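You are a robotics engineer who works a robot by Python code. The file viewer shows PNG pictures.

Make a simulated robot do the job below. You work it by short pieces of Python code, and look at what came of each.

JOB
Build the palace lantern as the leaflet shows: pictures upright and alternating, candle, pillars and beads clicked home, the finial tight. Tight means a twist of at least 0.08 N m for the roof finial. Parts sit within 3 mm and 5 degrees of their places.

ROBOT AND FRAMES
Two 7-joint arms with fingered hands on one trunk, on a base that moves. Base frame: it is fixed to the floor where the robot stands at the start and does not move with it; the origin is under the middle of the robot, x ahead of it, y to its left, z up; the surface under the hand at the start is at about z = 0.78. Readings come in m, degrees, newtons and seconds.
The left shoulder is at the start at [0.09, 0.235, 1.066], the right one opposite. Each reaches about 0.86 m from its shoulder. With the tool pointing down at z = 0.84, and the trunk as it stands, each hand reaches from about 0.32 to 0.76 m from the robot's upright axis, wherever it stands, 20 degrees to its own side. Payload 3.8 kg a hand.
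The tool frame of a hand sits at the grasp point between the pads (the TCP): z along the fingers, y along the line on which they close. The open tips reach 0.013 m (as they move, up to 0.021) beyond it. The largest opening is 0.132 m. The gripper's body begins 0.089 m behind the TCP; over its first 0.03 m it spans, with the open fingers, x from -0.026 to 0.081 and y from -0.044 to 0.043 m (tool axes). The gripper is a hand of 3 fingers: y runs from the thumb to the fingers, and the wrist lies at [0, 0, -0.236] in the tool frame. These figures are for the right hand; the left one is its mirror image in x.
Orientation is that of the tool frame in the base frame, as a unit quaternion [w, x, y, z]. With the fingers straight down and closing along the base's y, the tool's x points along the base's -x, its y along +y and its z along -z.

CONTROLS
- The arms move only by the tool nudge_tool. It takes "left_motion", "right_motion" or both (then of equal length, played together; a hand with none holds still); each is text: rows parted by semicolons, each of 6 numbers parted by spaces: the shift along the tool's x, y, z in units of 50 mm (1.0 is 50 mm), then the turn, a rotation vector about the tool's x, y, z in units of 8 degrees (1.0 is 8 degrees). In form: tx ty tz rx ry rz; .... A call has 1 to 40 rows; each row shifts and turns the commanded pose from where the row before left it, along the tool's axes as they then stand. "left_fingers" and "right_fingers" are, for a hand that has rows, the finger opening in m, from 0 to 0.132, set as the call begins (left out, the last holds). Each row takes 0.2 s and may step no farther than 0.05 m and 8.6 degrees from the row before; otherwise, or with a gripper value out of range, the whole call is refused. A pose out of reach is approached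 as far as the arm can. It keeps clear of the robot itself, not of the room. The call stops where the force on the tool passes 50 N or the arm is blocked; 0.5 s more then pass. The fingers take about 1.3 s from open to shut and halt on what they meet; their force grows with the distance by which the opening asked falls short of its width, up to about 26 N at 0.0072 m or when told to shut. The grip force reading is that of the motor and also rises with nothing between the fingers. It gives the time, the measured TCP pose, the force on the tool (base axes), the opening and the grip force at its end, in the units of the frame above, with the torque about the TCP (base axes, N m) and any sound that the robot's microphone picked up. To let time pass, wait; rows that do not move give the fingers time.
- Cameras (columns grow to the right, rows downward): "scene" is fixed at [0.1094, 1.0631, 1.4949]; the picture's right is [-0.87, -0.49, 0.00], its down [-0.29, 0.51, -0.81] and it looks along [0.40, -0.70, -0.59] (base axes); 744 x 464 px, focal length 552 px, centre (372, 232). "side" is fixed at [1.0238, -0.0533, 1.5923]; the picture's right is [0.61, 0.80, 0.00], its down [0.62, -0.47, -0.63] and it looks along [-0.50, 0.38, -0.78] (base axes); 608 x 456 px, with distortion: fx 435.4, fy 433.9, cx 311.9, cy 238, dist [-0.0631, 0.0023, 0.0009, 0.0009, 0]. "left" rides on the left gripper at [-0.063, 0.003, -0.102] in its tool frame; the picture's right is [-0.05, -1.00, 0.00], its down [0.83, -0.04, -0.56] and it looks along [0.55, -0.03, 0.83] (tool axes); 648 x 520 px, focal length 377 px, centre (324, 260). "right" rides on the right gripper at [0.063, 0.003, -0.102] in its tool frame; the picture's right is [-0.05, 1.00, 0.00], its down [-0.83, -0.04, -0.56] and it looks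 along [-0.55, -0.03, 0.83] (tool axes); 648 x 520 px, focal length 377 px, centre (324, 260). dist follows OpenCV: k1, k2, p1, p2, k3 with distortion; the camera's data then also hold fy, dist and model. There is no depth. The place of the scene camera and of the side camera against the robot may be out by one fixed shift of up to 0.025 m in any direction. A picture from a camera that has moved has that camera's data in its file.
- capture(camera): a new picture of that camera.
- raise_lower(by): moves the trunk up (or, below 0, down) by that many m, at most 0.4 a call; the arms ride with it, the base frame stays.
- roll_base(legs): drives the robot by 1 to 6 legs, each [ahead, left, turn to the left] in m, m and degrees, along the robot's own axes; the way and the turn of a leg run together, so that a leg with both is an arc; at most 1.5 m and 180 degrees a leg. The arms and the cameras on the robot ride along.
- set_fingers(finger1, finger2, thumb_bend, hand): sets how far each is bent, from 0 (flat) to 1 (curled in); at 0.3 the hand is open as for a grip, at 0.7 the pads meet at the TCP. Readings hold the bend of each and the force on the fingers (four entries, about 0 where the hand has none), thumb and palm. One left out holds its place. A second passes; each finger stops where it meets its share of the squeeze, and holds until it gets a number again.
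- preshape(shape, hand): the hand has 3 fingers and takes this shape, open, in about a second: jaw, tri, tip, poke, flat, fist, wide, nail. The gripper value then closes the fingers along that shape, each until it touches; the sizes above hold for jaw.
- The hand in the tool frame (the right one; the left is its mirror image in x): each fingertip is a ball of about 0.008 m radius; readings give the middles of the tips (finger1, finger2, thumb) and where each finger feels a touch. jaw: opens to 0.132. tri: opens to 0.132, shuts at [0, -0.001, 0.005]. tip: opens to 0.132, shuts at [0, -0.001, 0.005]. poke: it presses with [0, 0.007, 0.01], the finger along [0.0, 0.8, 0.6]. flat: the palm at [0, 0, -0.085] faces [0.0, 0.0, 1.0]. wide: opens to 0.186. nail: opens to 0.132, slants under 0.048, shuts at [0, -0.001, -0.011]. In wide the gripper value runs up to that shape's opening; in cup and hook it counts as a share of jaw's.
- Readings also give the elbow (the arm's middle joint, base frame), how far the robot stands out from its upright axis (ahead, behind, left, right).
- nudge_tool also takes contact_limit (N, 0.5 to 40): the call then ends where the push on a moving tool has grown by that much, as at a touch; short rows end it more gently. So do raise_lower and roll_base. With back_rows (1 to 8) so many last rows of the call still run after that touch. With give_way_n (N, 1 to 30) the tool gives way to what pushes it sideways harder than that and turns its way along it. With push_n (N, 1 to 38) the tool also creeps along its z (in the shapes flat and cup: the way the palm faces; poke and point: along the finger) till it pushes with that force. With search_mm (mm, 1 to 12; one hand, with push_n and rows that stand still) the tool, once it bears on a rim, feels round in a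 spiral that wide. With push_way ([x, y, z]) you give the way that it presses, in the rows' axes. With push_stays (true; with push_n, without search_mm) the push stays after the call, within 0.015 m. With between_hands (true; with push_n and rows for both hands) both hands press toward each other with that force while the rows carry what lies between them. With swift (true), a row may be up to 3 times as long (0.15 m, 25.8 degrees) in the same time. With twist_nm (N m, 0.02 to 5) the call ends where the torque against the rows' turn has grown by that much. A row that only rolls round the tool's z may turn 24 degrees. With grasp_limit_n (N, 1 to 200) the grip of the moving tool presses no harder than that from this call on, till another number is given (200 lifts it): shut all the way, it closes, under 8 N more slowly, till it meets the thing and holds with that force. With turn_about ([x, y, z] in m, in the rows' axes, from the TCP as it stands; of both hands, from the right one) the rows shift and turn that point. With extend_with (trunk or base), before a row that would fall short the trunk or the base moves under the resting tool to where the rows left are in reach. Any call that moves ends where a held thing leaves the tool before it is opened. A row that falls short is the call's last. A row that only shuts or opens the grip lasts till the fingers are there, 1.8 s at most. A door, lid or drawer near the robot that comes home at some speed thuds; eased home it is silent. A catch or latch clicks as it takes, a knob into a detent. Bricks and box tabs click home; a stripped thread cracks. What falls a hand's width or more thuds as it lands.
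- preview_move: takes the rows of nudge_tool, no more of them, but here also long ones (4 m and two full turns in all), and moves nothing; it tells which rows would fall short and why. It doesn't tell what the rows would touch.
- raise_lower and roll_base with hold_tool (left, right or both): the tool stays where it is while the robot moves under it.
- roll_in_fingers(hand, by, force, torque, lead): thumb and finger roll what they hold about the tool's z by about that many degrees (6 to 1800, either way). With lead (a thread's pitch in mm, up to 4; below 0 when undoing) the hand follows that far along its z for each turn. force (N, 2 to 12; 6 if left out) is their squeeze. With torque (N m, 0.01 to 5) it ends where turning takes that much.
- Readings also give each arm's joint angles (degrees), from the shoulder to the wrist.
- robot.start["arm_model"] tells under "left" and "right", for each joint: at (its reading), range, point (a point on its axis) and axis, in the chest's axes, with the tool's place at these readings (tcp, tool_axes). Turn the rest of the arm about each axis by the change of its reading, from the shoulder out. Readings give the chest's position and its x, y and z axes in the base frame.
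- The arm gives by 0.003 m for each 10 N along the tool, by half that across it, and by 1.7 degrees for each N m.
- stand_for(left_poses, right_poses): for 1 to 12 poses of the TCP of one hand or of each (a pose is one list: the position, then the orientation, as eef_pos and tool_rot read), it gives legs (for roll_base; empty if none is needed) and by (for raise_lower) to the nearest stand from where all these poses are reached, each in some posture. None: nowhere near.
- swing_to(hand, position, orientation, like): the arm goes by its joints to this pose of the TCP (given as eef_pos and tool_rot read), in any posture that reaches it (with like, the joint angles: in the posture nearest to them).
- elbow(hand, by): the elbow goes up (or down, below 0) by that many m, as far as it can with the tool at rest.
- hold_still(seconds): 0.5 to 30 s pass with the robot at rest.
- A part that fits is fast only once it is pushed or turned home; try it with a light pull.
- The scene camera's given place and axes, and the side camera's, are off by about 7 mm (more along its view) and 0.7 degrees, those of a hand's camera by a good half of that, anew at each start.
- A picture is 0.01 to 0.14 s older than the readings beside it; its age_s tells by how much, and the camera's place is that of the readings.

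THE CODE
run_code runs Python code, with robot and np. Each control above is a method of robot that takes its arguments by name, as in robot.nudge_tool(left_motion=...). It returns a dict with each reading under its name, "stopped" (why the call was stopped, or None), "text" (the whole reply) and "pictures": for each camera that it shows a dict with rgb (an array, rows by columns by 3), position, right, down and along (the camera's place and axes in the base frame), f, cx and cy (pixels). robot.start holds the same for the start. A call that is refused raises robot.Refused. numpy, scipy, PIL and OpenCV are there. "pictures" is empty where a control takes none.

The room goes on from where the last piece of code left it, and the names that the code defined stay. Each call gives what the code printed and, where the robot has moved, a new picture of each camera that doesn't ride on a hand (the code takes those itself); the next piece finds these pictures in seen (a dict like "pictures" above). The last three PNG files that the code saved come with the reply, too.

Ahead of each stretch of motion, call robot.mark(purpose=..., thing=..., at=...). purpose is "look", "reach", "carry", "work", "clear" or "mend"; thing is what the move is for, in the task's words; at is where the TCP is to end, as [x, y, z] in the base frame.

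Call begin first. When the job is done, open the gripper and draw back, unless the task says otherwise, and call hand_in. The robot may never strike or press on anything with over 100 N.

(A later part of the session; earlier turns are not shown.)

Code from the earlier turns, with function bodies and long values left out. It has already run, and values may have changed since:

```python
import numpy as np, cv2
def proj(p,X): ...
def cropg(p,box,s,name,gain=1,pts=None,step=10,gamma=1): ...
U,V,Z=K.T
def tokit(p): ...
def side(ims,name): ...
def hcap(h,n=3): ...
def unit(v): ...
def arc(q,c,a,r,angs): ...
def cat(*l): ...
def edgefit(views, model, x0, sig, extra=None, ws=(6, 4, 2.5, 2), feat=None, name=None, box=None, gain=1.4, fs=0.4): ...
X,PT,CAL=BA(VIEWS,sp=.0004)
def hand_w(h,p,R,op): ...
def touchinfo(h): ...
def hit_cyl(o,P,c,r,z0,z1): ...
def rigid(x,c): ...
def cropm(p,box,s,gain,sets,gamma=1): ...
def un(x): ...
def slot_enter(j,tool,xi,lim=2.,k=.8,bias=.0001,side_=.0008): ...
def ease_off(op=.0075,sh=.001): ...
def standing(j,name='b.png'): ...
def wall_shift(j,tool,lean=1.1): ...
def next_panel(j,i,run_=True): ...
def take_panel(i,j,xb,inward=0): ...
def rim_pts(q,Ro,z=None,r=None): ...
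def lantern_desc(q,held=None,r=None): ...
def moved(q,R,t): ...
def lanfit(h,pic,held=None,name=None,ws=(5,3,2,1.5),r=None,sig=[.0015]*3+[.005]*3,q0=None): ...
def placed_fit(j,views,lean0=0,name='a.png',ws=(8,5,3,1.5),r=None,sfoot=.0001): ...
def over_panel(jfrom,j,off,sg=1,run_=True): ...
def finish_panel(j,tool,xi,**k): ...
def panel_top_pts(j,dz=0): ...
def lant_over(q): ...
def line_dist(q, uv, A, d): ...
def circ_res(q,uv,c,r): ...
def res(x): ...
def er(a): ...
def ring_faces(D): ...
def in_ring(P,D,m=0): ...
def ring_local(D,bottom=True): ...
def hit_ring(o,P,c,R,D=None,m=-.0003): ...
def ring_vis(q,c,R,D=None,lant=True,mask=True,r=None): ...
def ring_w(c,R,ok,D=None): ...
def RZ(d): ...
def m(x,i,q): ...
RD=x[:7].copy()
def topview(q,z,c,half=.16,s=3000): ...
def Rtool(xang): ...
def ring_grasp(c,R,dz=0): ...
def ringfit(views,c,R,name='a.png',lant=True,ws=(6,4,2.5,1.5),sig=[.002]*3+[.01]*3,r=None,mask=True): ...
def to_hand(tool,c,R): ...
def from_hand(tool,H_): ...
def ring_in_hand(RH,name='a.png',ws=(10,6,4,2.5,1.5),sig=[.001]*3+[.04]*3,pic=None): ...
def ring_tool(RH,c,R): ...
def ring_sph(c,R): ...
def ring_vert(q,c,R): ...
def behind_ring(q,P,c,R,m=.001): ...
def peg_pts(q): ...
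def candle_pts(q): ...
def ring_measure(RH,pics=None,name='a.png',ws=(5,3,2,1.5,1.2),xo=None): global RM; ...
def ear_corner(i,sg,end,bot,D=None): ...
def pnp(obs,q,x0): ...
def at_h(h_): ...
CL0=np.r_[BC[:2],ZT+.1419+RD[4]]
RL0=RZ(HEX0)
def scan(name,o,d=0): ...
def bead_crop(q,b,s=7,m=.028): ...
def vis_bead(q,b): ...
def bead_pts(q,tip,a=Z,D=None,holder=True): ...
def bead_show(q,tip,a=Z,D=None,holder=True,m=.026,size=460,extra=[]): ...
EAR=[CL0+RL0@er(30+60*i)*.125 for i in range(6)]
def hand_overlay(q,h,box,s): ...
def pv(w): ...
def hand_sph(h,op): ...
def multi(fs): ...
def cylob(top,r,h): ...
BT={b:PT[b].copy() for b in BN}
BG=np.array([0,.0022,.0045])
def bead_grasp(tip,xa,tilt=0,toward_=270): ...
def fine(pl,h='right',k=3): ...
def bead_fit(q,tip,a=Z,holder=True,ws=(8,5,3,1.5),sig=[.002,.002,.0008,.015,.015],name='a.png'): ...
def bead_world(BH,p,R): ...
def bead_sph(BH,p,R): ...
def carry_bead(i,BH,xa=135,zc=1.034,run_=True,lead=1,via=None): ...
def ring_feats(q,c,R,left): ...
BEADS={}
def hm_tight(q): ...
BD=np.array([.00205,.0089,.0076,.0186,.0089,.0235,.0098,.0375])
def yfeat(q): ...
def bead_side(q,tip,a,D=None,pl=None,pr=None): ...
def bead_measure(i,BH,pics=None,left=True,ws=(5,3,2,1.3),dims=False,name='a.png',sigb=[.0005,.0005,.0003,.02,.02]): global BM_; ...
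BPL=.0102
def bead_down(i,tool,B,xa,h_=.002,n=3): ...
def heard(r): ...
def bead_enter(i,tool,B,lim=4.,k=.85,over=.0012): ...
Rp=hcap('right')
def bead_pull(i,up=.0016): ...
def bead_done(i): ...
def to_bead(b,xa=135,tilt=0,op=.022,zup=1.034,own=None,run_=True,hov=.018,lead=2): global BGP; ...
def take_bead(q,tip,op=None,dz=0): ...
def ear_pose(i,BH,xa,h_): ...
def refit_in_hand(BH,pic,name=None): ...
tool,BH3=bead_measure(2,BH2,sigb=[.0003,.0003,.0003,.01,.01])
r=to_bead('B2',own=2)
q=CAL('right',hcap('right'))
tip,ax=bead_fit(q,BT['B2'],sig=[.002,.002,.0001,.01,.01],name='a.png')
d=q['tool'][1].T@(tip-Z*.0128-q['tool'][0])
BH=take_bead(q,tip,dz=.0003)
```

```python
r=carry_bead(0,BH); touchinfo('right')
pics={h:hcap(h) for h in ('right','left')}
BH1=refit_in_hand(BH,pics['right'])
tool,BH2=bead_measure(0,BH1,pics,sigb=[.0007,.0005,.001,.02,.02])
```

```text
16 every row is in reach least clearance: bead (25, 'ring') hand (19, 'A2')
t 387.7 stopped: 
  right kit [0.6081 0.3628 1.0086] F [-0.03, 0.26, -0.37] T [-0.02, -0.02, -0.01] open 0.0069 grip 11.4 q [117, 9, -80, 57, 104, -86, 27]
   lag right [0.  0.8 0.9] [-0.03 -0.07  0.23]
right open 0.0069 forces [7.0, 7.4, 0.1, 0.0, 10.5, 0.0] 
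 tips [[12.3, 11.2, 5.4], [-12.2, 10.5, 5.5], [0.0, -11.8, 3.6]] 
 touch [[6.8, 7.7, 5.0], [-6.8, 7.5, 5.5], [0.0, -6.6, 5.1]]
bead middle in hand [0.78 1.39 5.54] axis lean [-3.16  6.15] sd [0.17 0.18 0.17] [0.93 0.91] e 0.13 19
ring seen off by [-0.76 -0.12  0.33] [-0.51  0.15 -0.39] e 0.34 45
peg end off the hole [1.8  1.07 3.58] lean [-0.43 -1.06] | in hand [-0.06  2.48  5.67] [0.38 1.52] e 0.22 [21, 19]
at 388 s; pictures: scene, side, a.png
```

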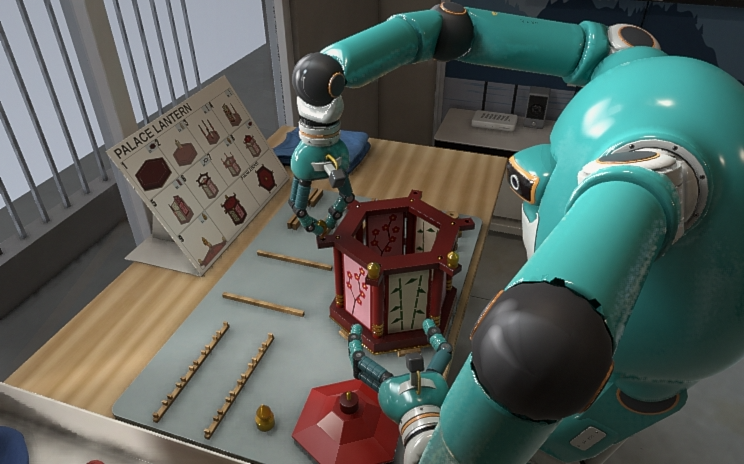

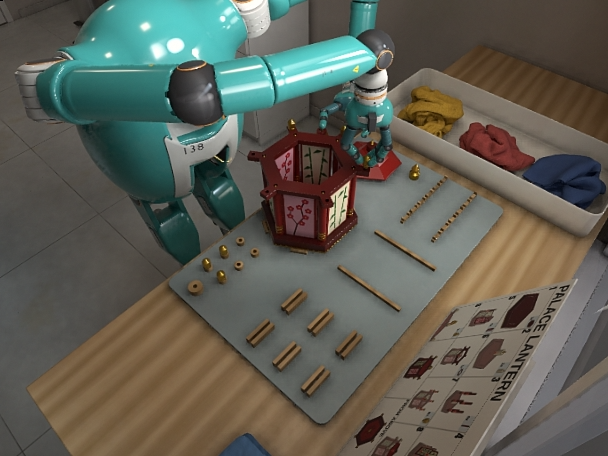

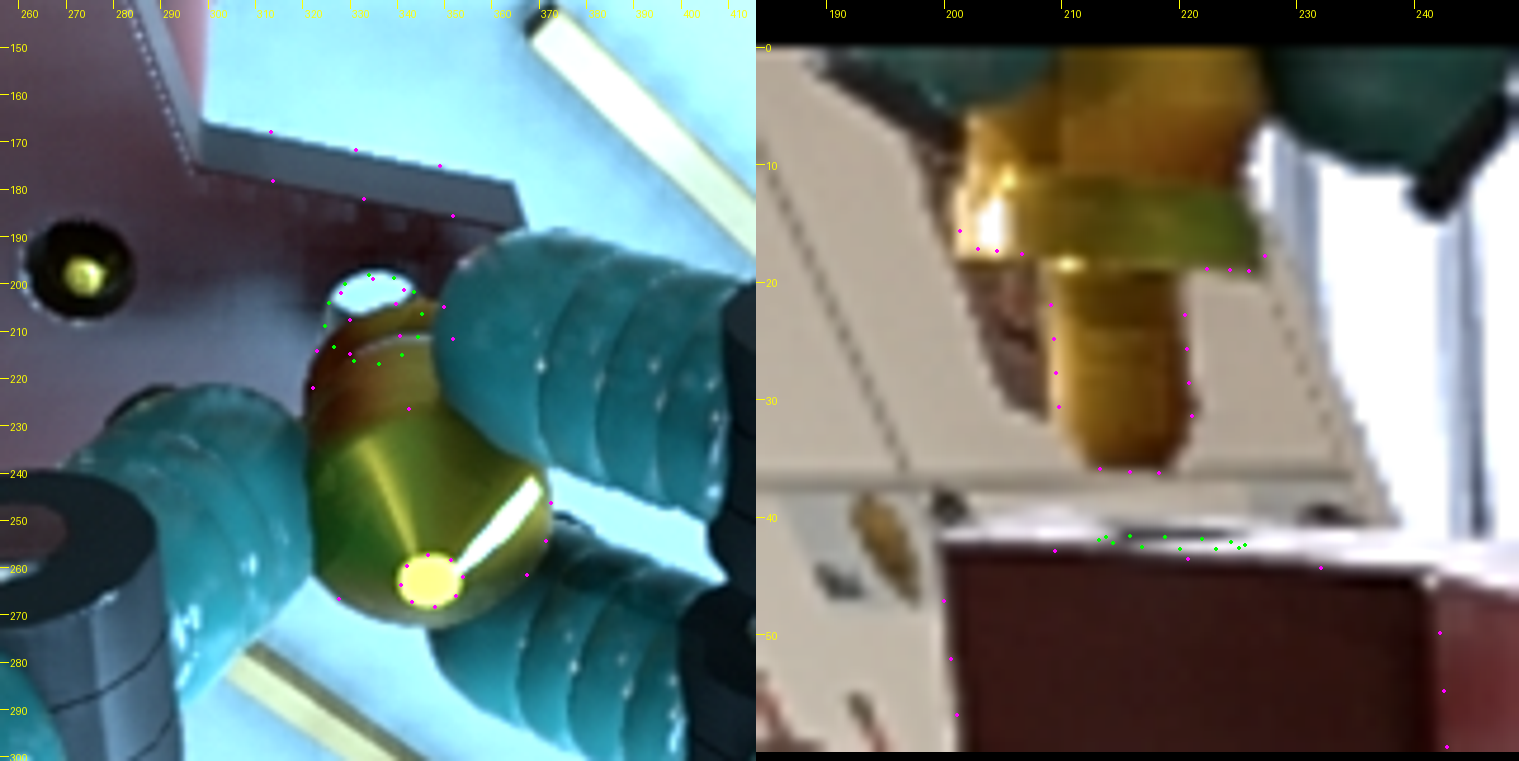

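```python
r=bead_down(0,tool,BH2,135,h_=.0015)
tool,BH3=bead_measure(0,BH2,sigb=[.0003,.0003,.0003,.015,.015])
```

```text
t 388.8 stopped: 
  right kit [0.6078 0.3626 1.0053] F [0.11, 0.18, 0.09] T [0.02, 0.02, 0.02] open 0.0069 grip 10.7 q [117, 8, -80, 55, 104, -87, 27]
   lag right [ 1.4  1.2 -0.4] [-0.13 -0.   -0.02]
ring seen off by [ 0.79  0.32 -0.49] [-0.32 -0.04 -0.01] e 0.22 43
peg end off the hole [0.17 0.29 1.33] lean [-0.35 -0.25] | in hand [-0.12  2.59  5.77] [0.51 0.75] e 0.2 [18, 19]
at 389 s; pictures: scene, side, a.png
```

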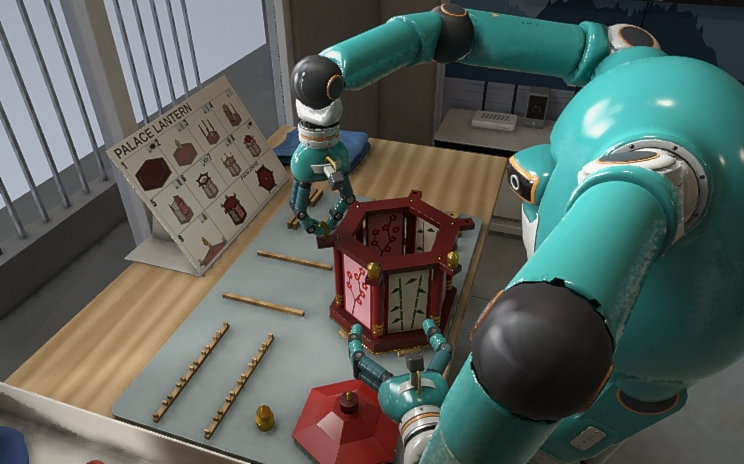

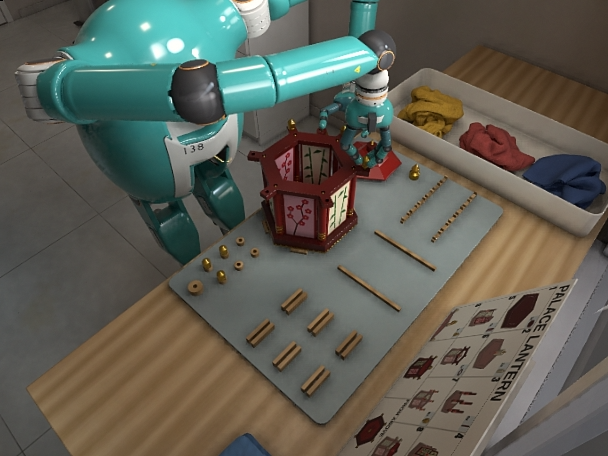

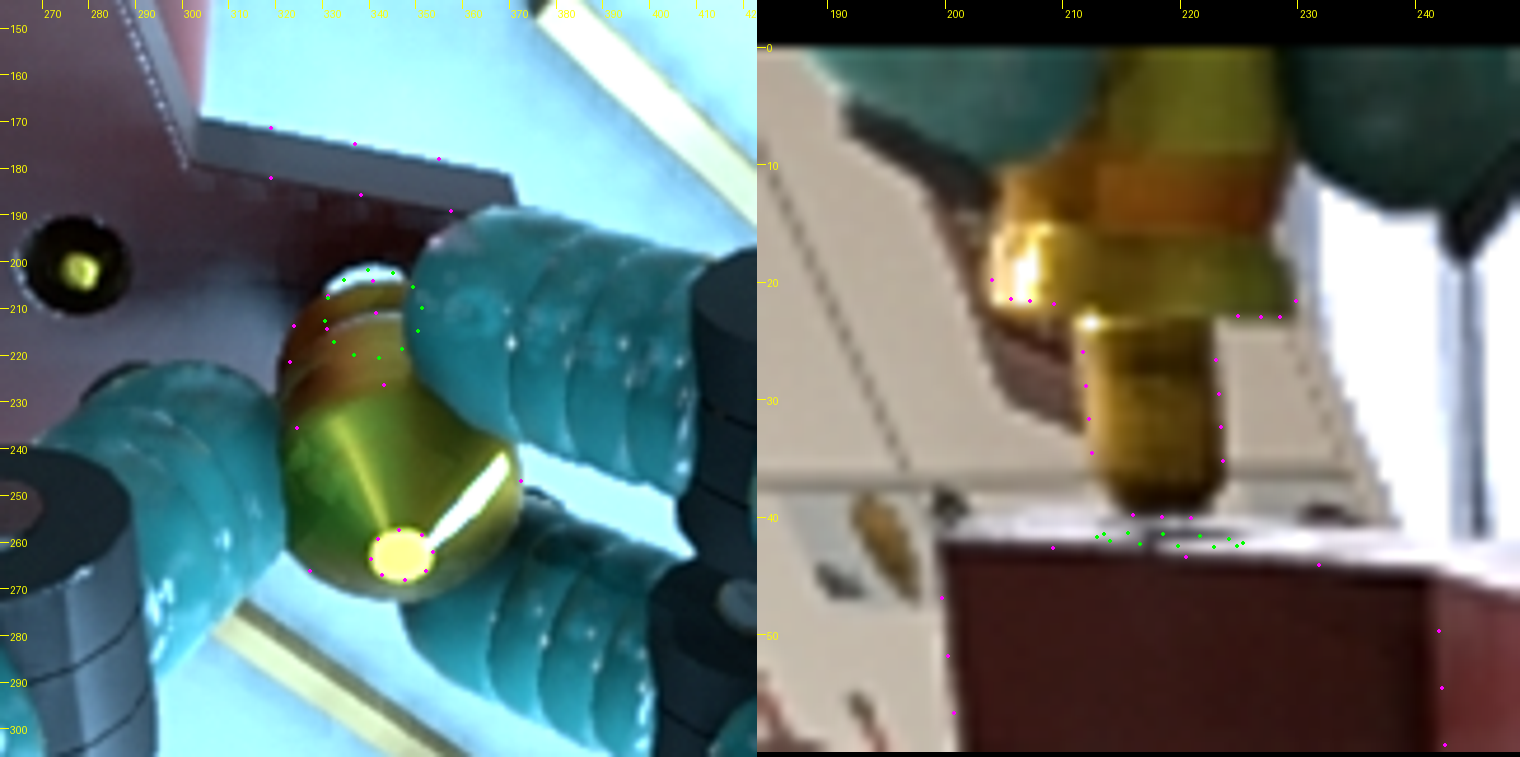

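```python
def enter_and_pull(i,tool,B):
    r=bead_enter(i,tool,B); touchinfo('right')
    if heard(r):
        F=r['right_contact_force'][2]; up=.0019+(0 if r['stopped'] else max(F,0)*.0005); print('pull by',up); return bead_pull(i,up)
    Lp=hcap('left'); cropg(Lp,(185,0,645,120),4,'a.png',2); cropg(hcap('right'),(250,130,450,330),4,'b.png',1.6); return r
r=enter_and_pull(0,tool,BH3)
```

```text
t 391.4 stopped: stopped in row 9 (right hand): the force on the tool changed by as much as was asked; the commanded pose now l | heard: snap
  right kit [0.6073 0.3623 0.9946] F [0.2, 0.0, 1.1] T [0.0, -0.02, -0.01] open 0.0078 grip 15.9 q [116, 8, -81, 56, 103, -86, 28]
   lag right [1.  1.1 0. ] [ 0.02  0.05 -0.02]
commanded foot height 0.4 ['heard: snap']
right open 0.0078 forces [9.4, 9.9, 0.0, 0.1, 15.0, 0.1] 
 tips [[12.3, 11.2, 5.4], [-12.2, 10.5, 5.5], [0.5, -12.4, 4.1]] 
 touch [[7.5, 8.3, 4.8], [-7.2, 7.5, 5.3], [-0.8, -5.6, 4.0]]
pull by 0.0019
t 392.2 stopped: 
  right kit [0.6063 0.3608 0.9965] F [0.26, 0.56, -0.76] T [0.0, -0.03, -0.01] open 0.0077 grip 11.4 q [116, 8, -80, 56, 103, -87, 28]
   lag right [-0.4 -1.   0. ] [-0.04 -0.07 -0.02]
[]
at 392 s; pictures: scene, side, b.png
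```

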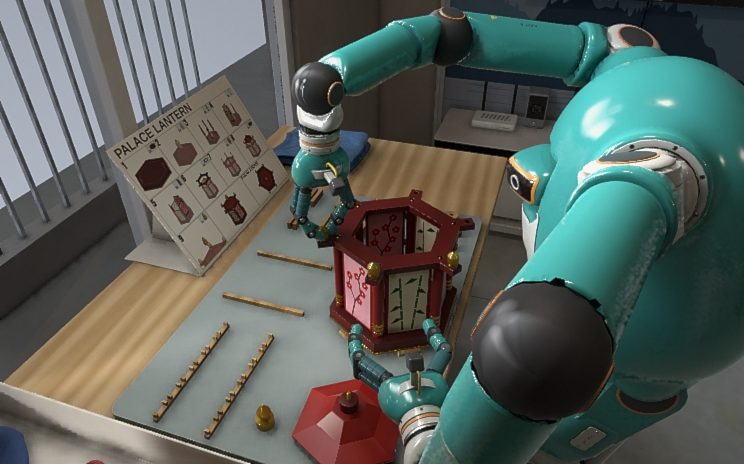

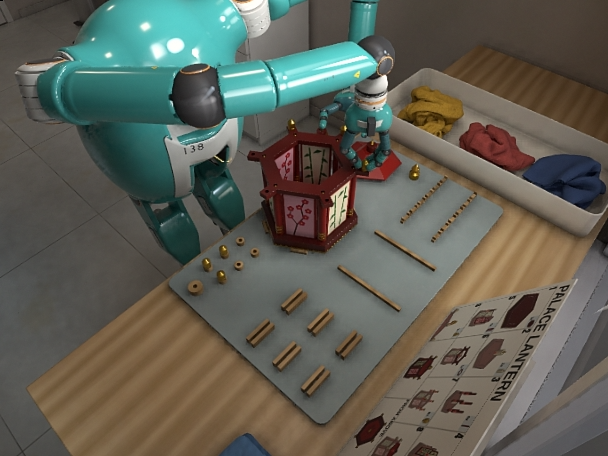

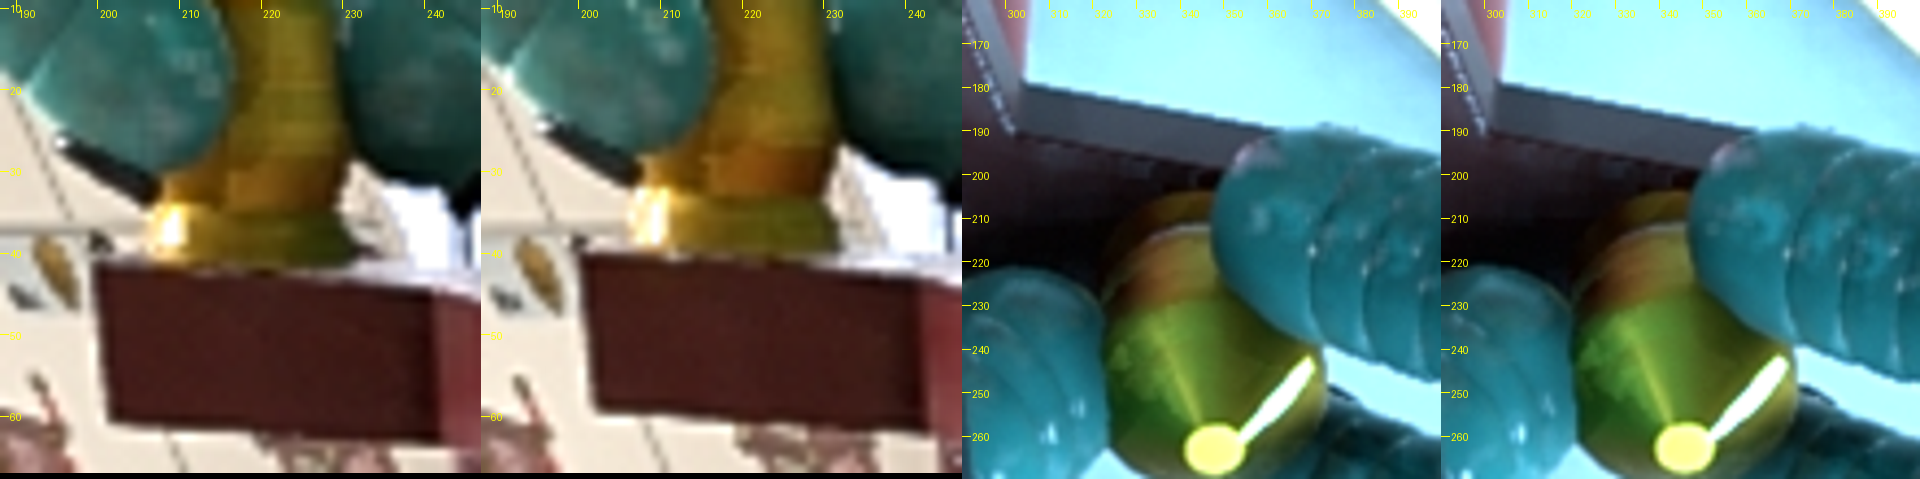

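```python
CALB=[(BM_['right'],BH3)]
bead_done(0)
r=to_bead('B3',own=0)
q=CAL('right',hcap('right')); tip,ax=bead_fit(q,BT['B3'],sig=[.002,.002,.0001,.01,.01],name='a.png')
d=q['tool'][1].T@(tip-Z*.0128-q['tool'][0]); assert np.linalg.norm(d[:2]-BG[:2])<.005
BH=take_bead(q,tip,dz=0)
if BH is not None: pl=carry_bead(5,BH,run_=False)
```

```text
15 every row is in reach least clearance (9, 'bead0') 1
t 396.8 stopped: 
  right kit [0.4828 0.0304 0.8405] F [-0.2, 0.2, -0.4] T [0.01, 0.01, 0.03] open 0.0212 grip 0.1 q [87, 64, -89, 130, 77, -72, 41]
   lag right [-0.4  1.6  0. ] [ 0.05 -0.15 -0.1 ]
bead middle in hand [-0.47  2.32 22.54] axis lean [ 0.91 -0.05] sd [0.11 0.08 0.18] [0.32 0.31] e 0.18 47
t 398.1 stopped: 
  right kit [0.484  0.0297 0.8219] F [-0.4, 0.8, -0.6] T [0.05, 0.02, 0.02] open 0.0212 grip 0.0 q [85, 63, -90, 128, 74, -71, 41]
   lag right [ 0.5  1.1 -0.6] [-0.01 -0.26 -0.1 ]
bead middle in hand [0.84 1.29 3.99] axis lean [1.05 0.03] sd [0.11 0.09 0.19] [0.32 0.3 ] e 0.18 47
t 399.4 stopped: 
  right kit [0.4838 0.0295 0.8219] F [-0.04, -0.01, 0.06] T [0.03, 0.02, -0.02] open 0.008 grip 15.9 q [85, 63, -90, 128, 74, -71, 41]
right open 0.008 forces [8.2, 8.3, 0.1, 0.0, 15.0, 0.0] 
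 tips [[11.9, 12.0, 4.4], [-11.8, 10.9, 5.3], [-1.0, -11.4, 4.1]] 
 touch [[7.1, 9.3, 5.0], [-7.0, 8.2, 5.2], [-0.4, -6.9, 4.1]]
bead middle in hand [0.74 3.17 3.99] axis lean [1.07 2.3 ] sd [0.12 0.17 0.17] [0.48 0.79] e 0.16 18
15 every row is in reach least clearance: bead (25, 'ring') hand (18, 'ring')
[(30, 'A3'), (35, 'A3'), (59, 'A3'), (96, 'A3'), (123, 'ring'), (112, 'ring'), (86, 'ring'), (60, 'ring'), (56, 'ring'), (45, 'ring'), (28, 'ring')] [(20, 'A3'), (23, 'A3'), (34, 'A3'), (67, 'A3'), (89, 'ring'), (99, 'ring'), (98, 'ring'), (79, 'ring'), (61, 'ring'), (61, 'ring'), (51, 'ring'), (44, 'ring'), (36, 'ring'), (26, 'ring'), (19, 'ring')]
at 399 s; pictures: scene, side, a.png, c.png
```

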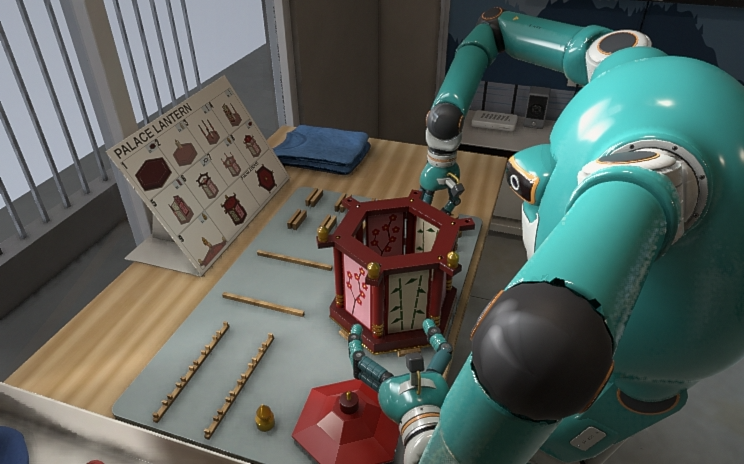

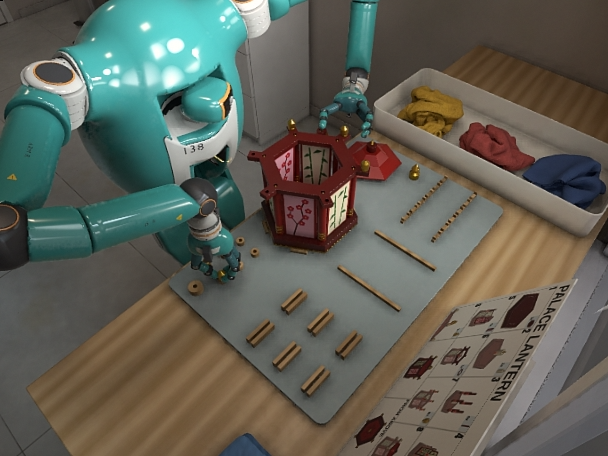

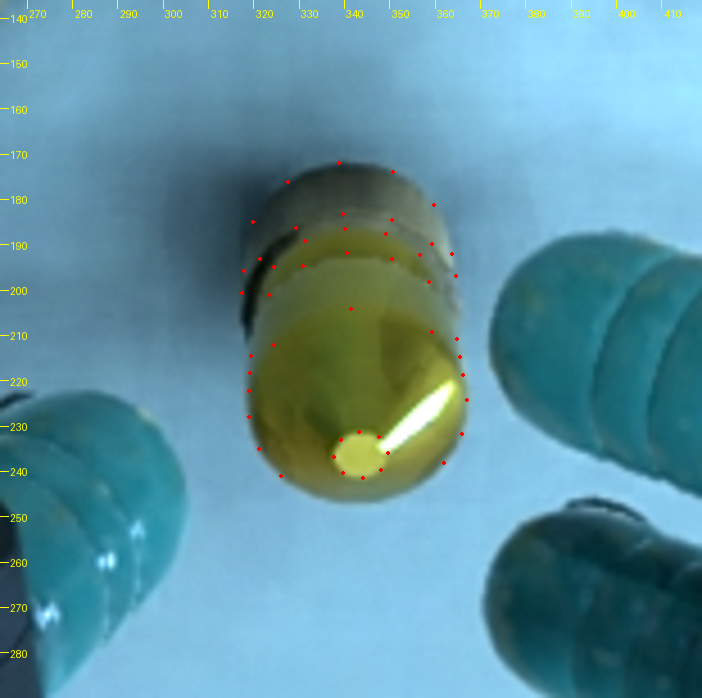

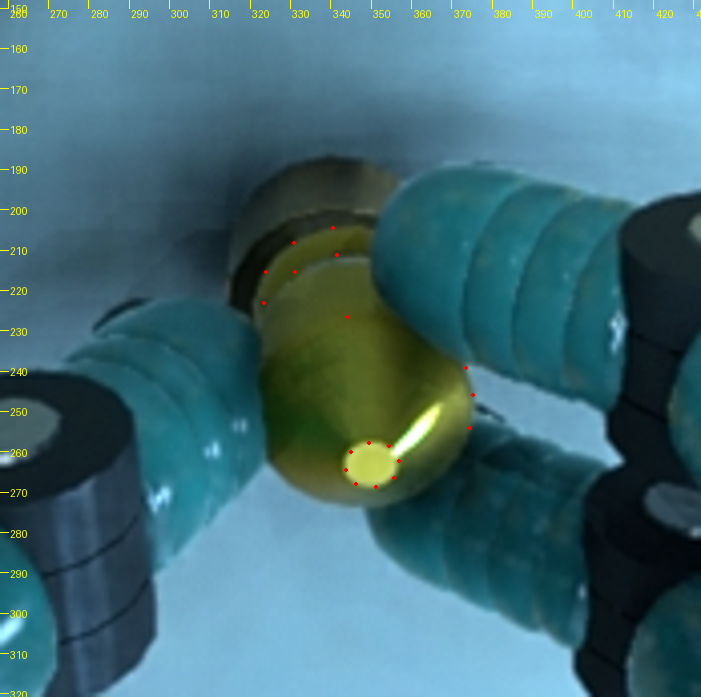

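```python
def bead_held(q,tip,a,D=None):
    D=BD if D is None else D; r0,r1,h1,h2,r3,h3=D[:6]
    return cat(arc(q,tip,a,r0+.0001,np.arange(0,360,45)),arc(q,tip-a*h1,a,r1,[128,140,152,164,176,-172,-92,-102,-112]),arc(q,tip-a*h2,a,r1,[-5,10,25,40]),arc(q,tip-a*h3,a,r3,[-10,5,20,35,50,65]))
def held_fit(BH,pic,D=None,ws=(3,2,1.3),name=None,sig=[.001,.001,1e-5,.03,.03]):
    q=CAL('right',pic); pt,Rt=q['tool']
    def un(x): a=unit(BH[1]+np.r_[x[3:5],0]); return BH[0]+x[:3]+(a-BH[1])*.0128,a
    def m(x,i,q): return bead_held(q,*bead_world(un(x),pt,Rt),D)
    x1,_,_=edgefit([q],lambda x,i,q:[v[:17] for v in m(x,i,q)],np.zeros(5),[.002,.002,1e-5,1e-4,1e-4],ws=(6,4,2))
    x,sd_,e=edgefit([q],m,x1,sig,ws=ws); B=un(x)
    print('held: middle',((B[0]-B[1]*.0128)*1e3).round(2),'lean',np.degrees(B[1][:2]).round(2),'sd',np.degrees(sd_[3:]).round(2),'e',round(e,2))
    if name: cropm(q,(300,185,395,290),7.5,1.7,[(proj(q,m(x,0,q)[0]),(255,0,255))]).save(name)
    return B
for pic,B in [CALB[0],(Rp,(np.array([.85e-3,4.4e-3,2.75e-3])+unit(np.array([.051,.056,-1]))*.0128,unit(np.array([.051,.056,-1]))))]:
    print('known',((B[0]-B[1]*.0128)*1e3).round(2),np.degrees(B[1][:2]).round(2))
    for dl in ((0,0),(.03,.03),(-.03,-.03)):
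        a=unit(B[1]+np.r_[dl,0]); held_fit((B[0]+(a-B[1])*.0128,a),pic,name='b.png' if pic is Rp else 'c.png')
r=carry_bead(5,BH); touchinfo('right')
pic=hcap('right'); BH1=held_fit(BH,pic,name='a.png')
```

```text
known [-0.12  2.59  5.77] [0.51 0.75]
held: middle [-0.2   2.55  5.77] lean [0.47 0.92] sd [0.46 0.47] e 0.16
held: middle [-0.21  2.55  5.77] lean [0.54 0.97] sd [0.48 0.48] e 0.16
held: middle [-0.17  2.57  5.77] lean [0.35 0.78] sd [0.45 0.5 ] e 0.19
known [0.85 4.4  2.75] [2.91 3.2 ]
held: middle [0.65 4.33 2.75] lean [3.29 3.74] sd [0.58 0.48] e 0.16
held: middle [0.6  4.31 2.75] lean [3.62 3.87] sd [0.55 0.46] e 0.17
held: middle [0.66 4.31 2.75] lean [3.2  3.79] sd [0.61 0.5 ] e 0.22
15 every row is in reach least clearance: bead (25, 'ring') hand (18, 'ring')
t 403.3 stopped: 
  right kit [0.6075 0.2372 1.0056] F [-0.29, -0.25, -0.29] T [0.05, 0.02, 0.0] open 0.0073 grip 16.2 q [111, 32, -79, 85, 102, -85, 31]
   lag right [ 0.4  1.4 -0.5] [-0.31 -0.1   0.23]
right open 0.0073 forces [9.0, 9.6, 0.0, 0.0, 14.6, 0.0] 
 tips [[11.9, 12.0, 4.4], [-11.8, 10.9, 5.3], [-1.0, -11.4, 4.1]] 
 touch [[7.2, 8.5, 5.2], [-6.7, 7.9, 4.7], [0.0, -6.1, 3.9]]
held: middle [0.47 3.44 3.99] lean [0.8  2.28] sd [0.47 0.63] e 0.12
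at 403 s; pictures: scene, side, c.png, b.png, a.png
```

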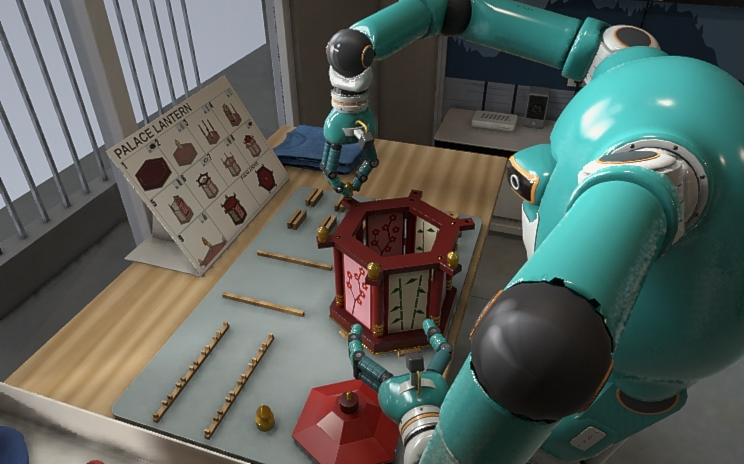

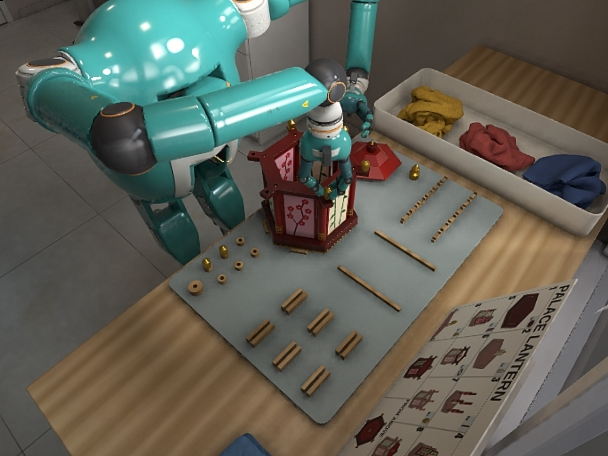

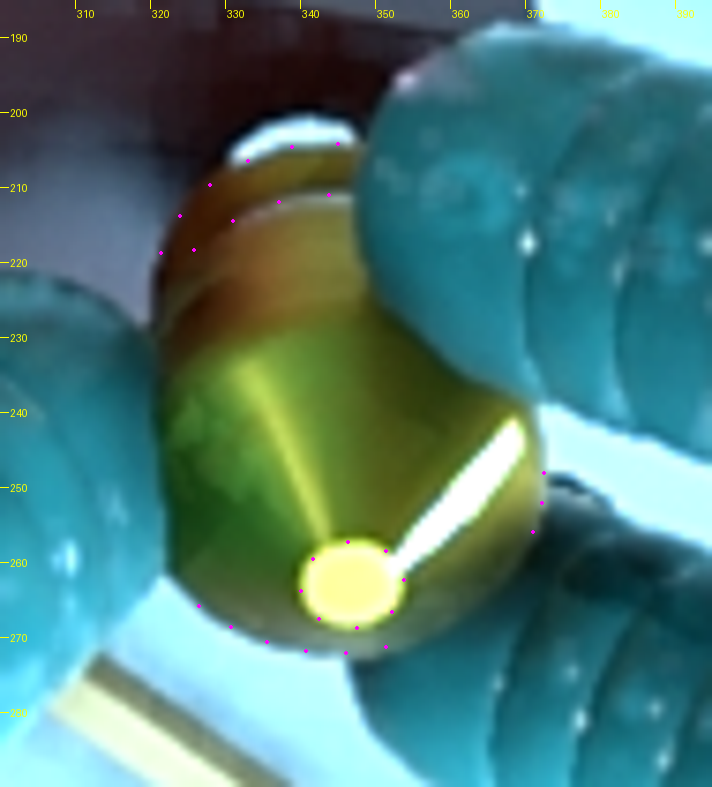

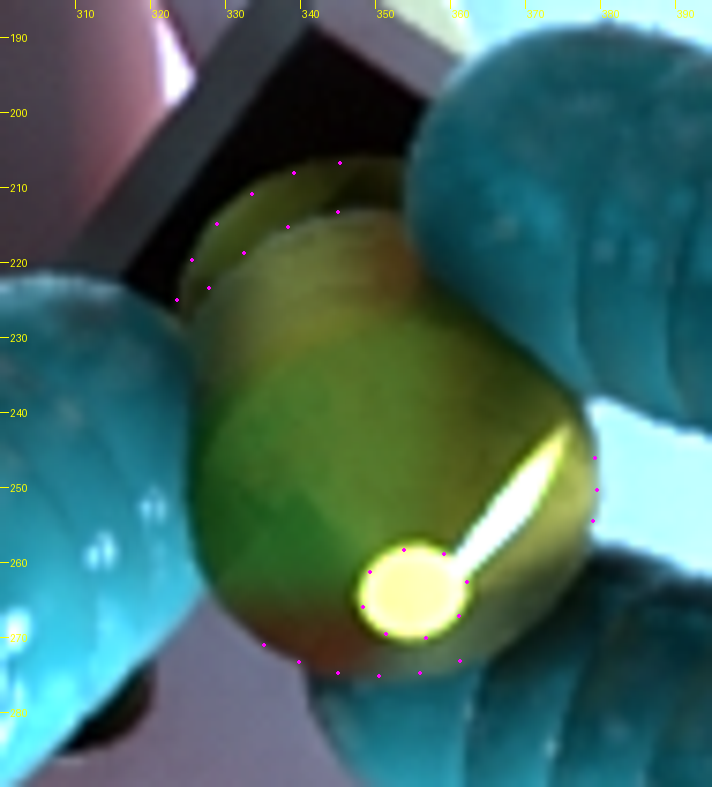

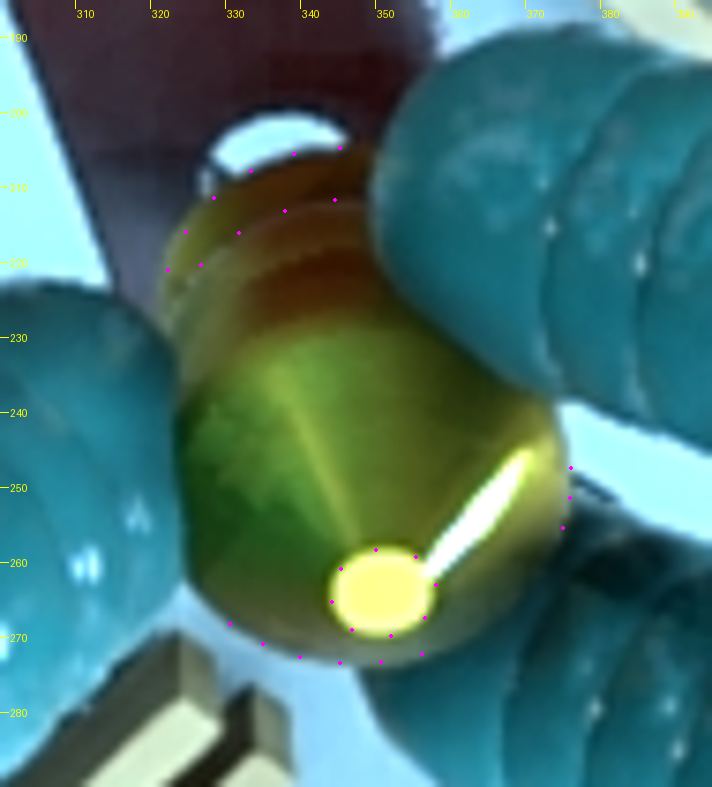

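```python
RD[5]=RD[6]=.0041
def ring_seen(i,pic,BH,name='a.png'):
    qr=CAL('right',pic); t0,a0=bead_world(BH,*qr['tool']); qr['hm']=np.zeros((520,648),bool)
    Pl,Tl,kind,_=ring_local(RD); Pw=CL0+Pl@RL0.T; ok=ring_vis(qr,CL0,RL0,mask=False); P,T=Pw[ok],Tl[ok]@RL0.T
    P,T=cat((P,T),arc(qr,EAR[i],Z,.0041,[-60,-30,-15,15,30,60]))
    def keep(q):
        S=hand_w('right',*q['tool'],.008); o=q['position']; d=P-o; L=np.linalg.norm(d,axis=1); d=d/L[:,None]; S=S[np.linalg.norm(S[:,:3]-o,axis=1)>S[:,3]+.012]; e=S[:,:3]-o; t=d@e.T
        bad=(((e**2).sum(1)[None]-t**2<(S[:,3]+.0005)**2)&(t>0)&(t<L[:,None])).any(1); t0,a0=bead_world(BH,*q['tool'])
        bad|=hit_cyl(o,P,t0,.0093,t0[2]-.0255,t0[2]-.005)
        for j,t_ in BEADS.items(): bad|=hit_cyl(o,P,t_,.0105,t_[2]-.0255,t_[2])
        return ~bad
    q=qr; X=np.zeros(6)
    for ws in ((10,7,4,2.5),(2.5,1.5,1.2)):
        k=keep(q)
        def m0(x,n,q_): Rr,t=rigid(X+x,EAR[i]); return P[k]@Rr.T+t,T[k]@Rr.T
        sg=np.array([.002,.002,.0005]+[.003]*3); x,sd_,e=edgefit([qr],m0,np.zeros(6),sg*10,ws=ws,extra=lambda x:(X+x)/sg*.3); X=X+x; q=moved(qr,*rigid(X,EAR[i]))
    t,a=bead_world(BH,*q['tool']); end=t-a*(BD[5]+BPL)
    print('ring seen off by',(tokit(X[:3])*1e3).round(2),np.degrees(tokit(X[3:])).round(2),'sd',(sd_[:3]*1e3).round(2),'e',round(e,2),k.sum()); print('peg end off the hole',(tokit(end-EAR[i])*1e3).round(2),'lean',np.degrees(tokit(a))[:2].round(2))
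    if name: side([cropm(q,(100,0,560,400),2.1,1.5,[(proj(q,P[k]),(255,0,255))]),cropm(q,(290,160,390,260),8.4,1.7,[(proj(q,P[k]),(255,0,255)),(proj(q,bead_held(q,t,a)[0]),(0,255,255))])],name)
    return q['tool']
tool=ring_seen(5,pic,BH1)
```

```text
ring seen off by [ 0.27 -0.69 -2.31] [ 0.66  1.57 -0.24] sd [0.09 0.13 0.36] e 0.11 44
peg end off the hole [0.3  2.12 5.79] lean [-1.5   0.75]
at 403 s; pictures: a.png
```

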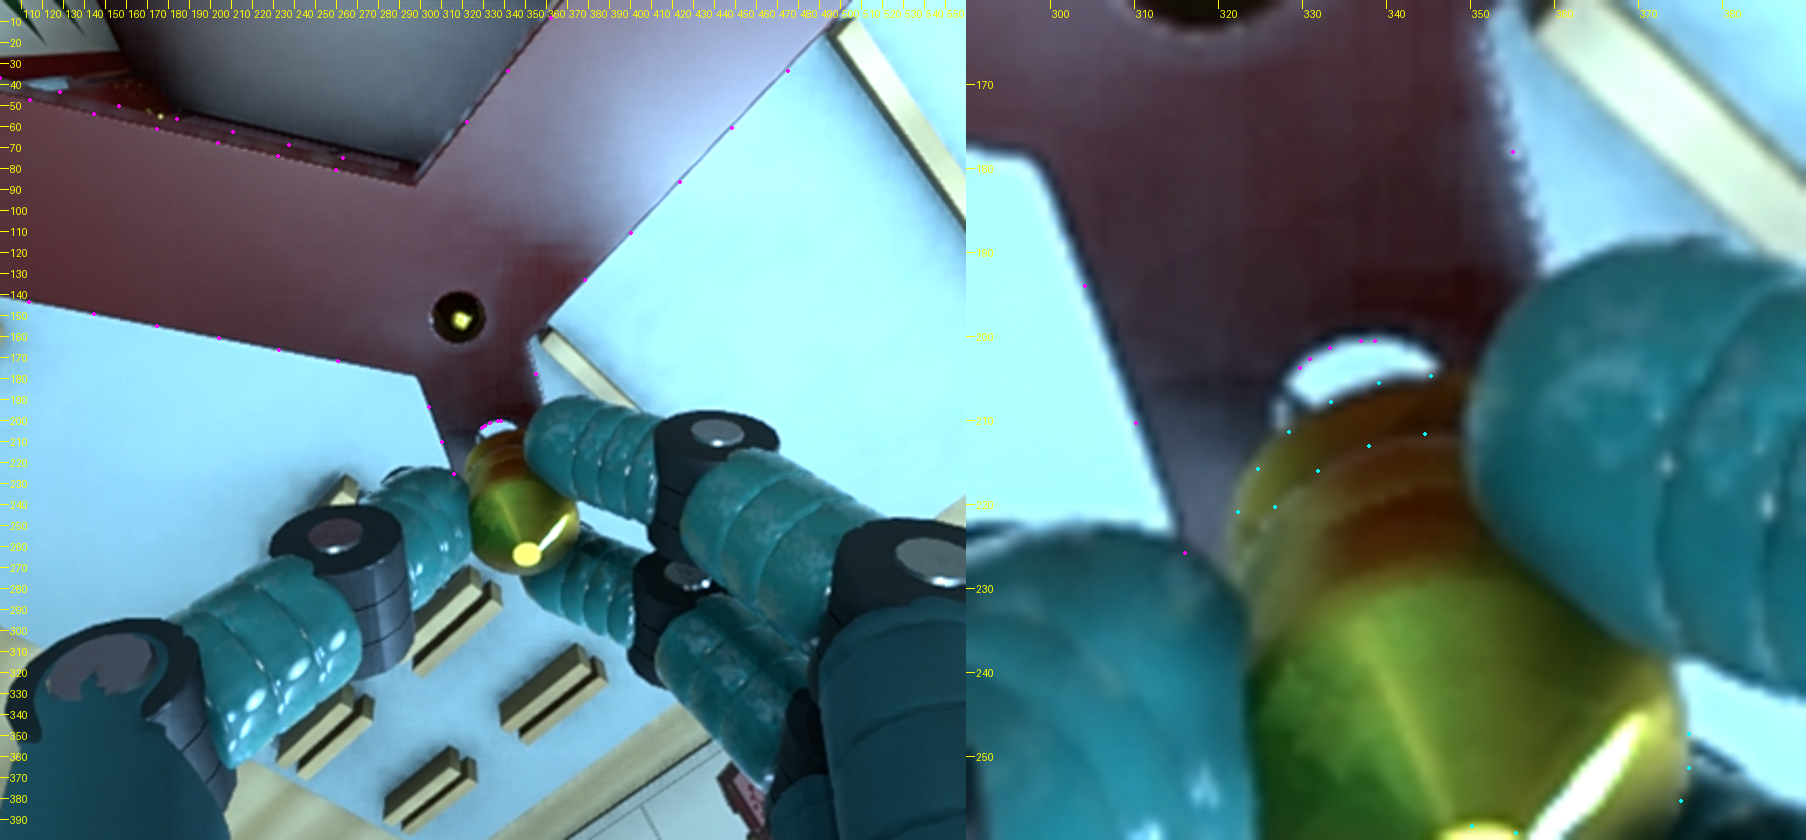

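```python
def ring_seen(i,pic,BH,name='a.png',dz=0):
    qr=CAL('right',pic); Pl,Tl,kind,_=ring_local(RD); Pw=CL0+Pl@RL0.T; uv=proj(qr,Pw)
    ok=((kind==0)|(kind==2))&(uv[:,0]>6)&(uv[:,0]<641)&(uv[:,1]>6)&(uv[:,1]<513)&((Pw-qr['position'])@qr['along']>.02)&(np.linalg.norm((Pw-EAR[i])[:,:2],axis=1)<.135)
    P,T=cat((Pw[ok],Tl[ok]@RL0.T),arc(qr,EAR[i],Z,.0044,[-60,-40,-20,0,20,40,60]))
    def keep(q):
        S=hand_w('right',*q['tool'],.008); o=q['position']; d=P-o; L=np.linalg.norm(d,axis=1); d=d/L[:,None]; S=S[np.linalg.norm(S[:,:3]-o,axis=1)>S[:,3]+.012]; e=S[:,:3]-o; t=d@e.T
        bad=(((e**2).sum(1)[None]-t**2<(S[:,3]+.001)**2)&(t>0)&(t<L[:,None])).any(1); t0,a0=bead_world(BH,*q['tool'])
        bad|=hit_cyl(o,P,t0,.0093,t0[2]-.0255,t0[2]-.005)
        for j,t_ in BEADS.items(): bad|=hit_cyl(o,P,t_,.0105,t_[2]-.0255,t_[2])
        return ~bad
    q=qr; X=np.r_[0,0,dz,0,0,0.]
    for ws,sz in (((10,7,4,2.5),1e-6),((2,1.5,1.2),.0002)):
        k=keep(q)
        def m0(x,n,q_): Rr,t=rigid(X+np.r_[x[:3],0,0,x[3]],EAR[i]); return P[k]@Rr.T+t,T[k]@Rr.T
        x,sd_,e=edgefit([qr],m0,np.zeros(4),[.003,.003,sz,.006],ws=ws); X=X+np.r_[x[:3],0,0,x[3]]; q=moved(qr,*rigid(X,EAR[i]))
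    t,a=bead_world(BH,*q['tool']); end=t-a*(BD[5]+BPL)
    print('ring seen off by',(tokit(X[:3])*1e3).round(2),np.degrees(X[5]).round(2),'sd',(sd_[:3]*1e3).round(2),'e',round(e,2),k.sum()); print('peg end off the hole',(tokit(end-EAR[i])*1e3).round(2),'lean',np.degrees(tokit(a))[:2].round(2))
    if name: side([cropm(q,(100,0,560,400),2.1,1.5,[(proj(q,P[k]),(255,0,255))]),cropm(q,(280,130,400,250),7,1.7,[(proj(q,P[k]),(255,0,255)),(proj(q,bead_held(q,t,a)[0]),(0,255,255))])],name)
    return q['tool']
print('known case'); ring_seen(0,CALB[0][0],CALB[0][1],None) if False else None
tool=ring_seen(5,pic,BH1)
```

```text
known case
ring seen off by [ 0.21 -0.74 -0.9 ] -0.19 sd [0.08 0.14 0.23] e 0.3 46
peg end off the hole [0.52 2.11 4.4 ] lean [0.07 0.1 ]
at 403 s; pictures: a.png
```

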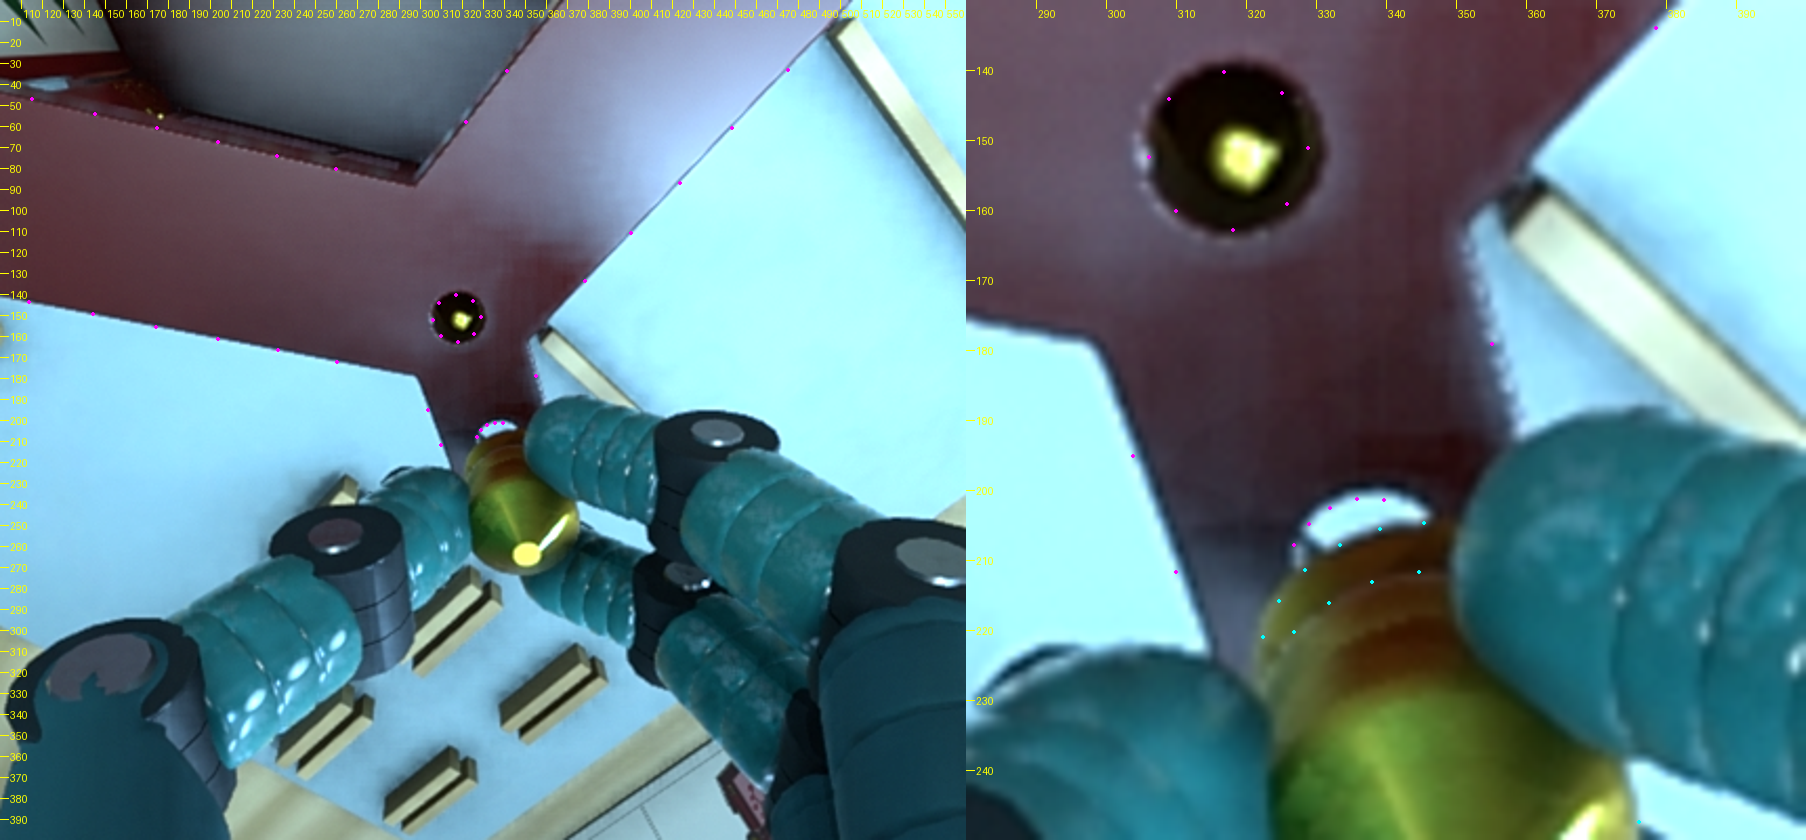

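```python
RD[5]=RD[6]=.0045
r=bead_down(5,tool,BH1,135,h_=.002)
pic=hcap('right'); BH2=held_fit(BH1,pic); tool=ring_seen(5,pic,BH2)
```

```text
t 404.4 stopped: 
  right kit [0.6058 0.2342 1.0035] F [0.08, 0.23, -0.14] T [0.0, -0.01, 0.0] open 0.0066 grip 16.1 q [110, 33, -79, 86, 102, -85, 32]
   lag right [-0.7  0.6 -0.2] [0.01 0.02 0.18]
held: middle [0.52 3.31 3.98] lean [0.76 2.7 ] sd [0.51 0.57] e 0.17
ring seen off by [-0.8  -0.8  -0.08] -0.01 sd [0.06 0.13 0.18] e 0.23 44
peg end off the hole [-0.39 -0.77  1.49] lean [ 0.45 -0.05]
at 404 s; pictures: scene, side, a.png
```

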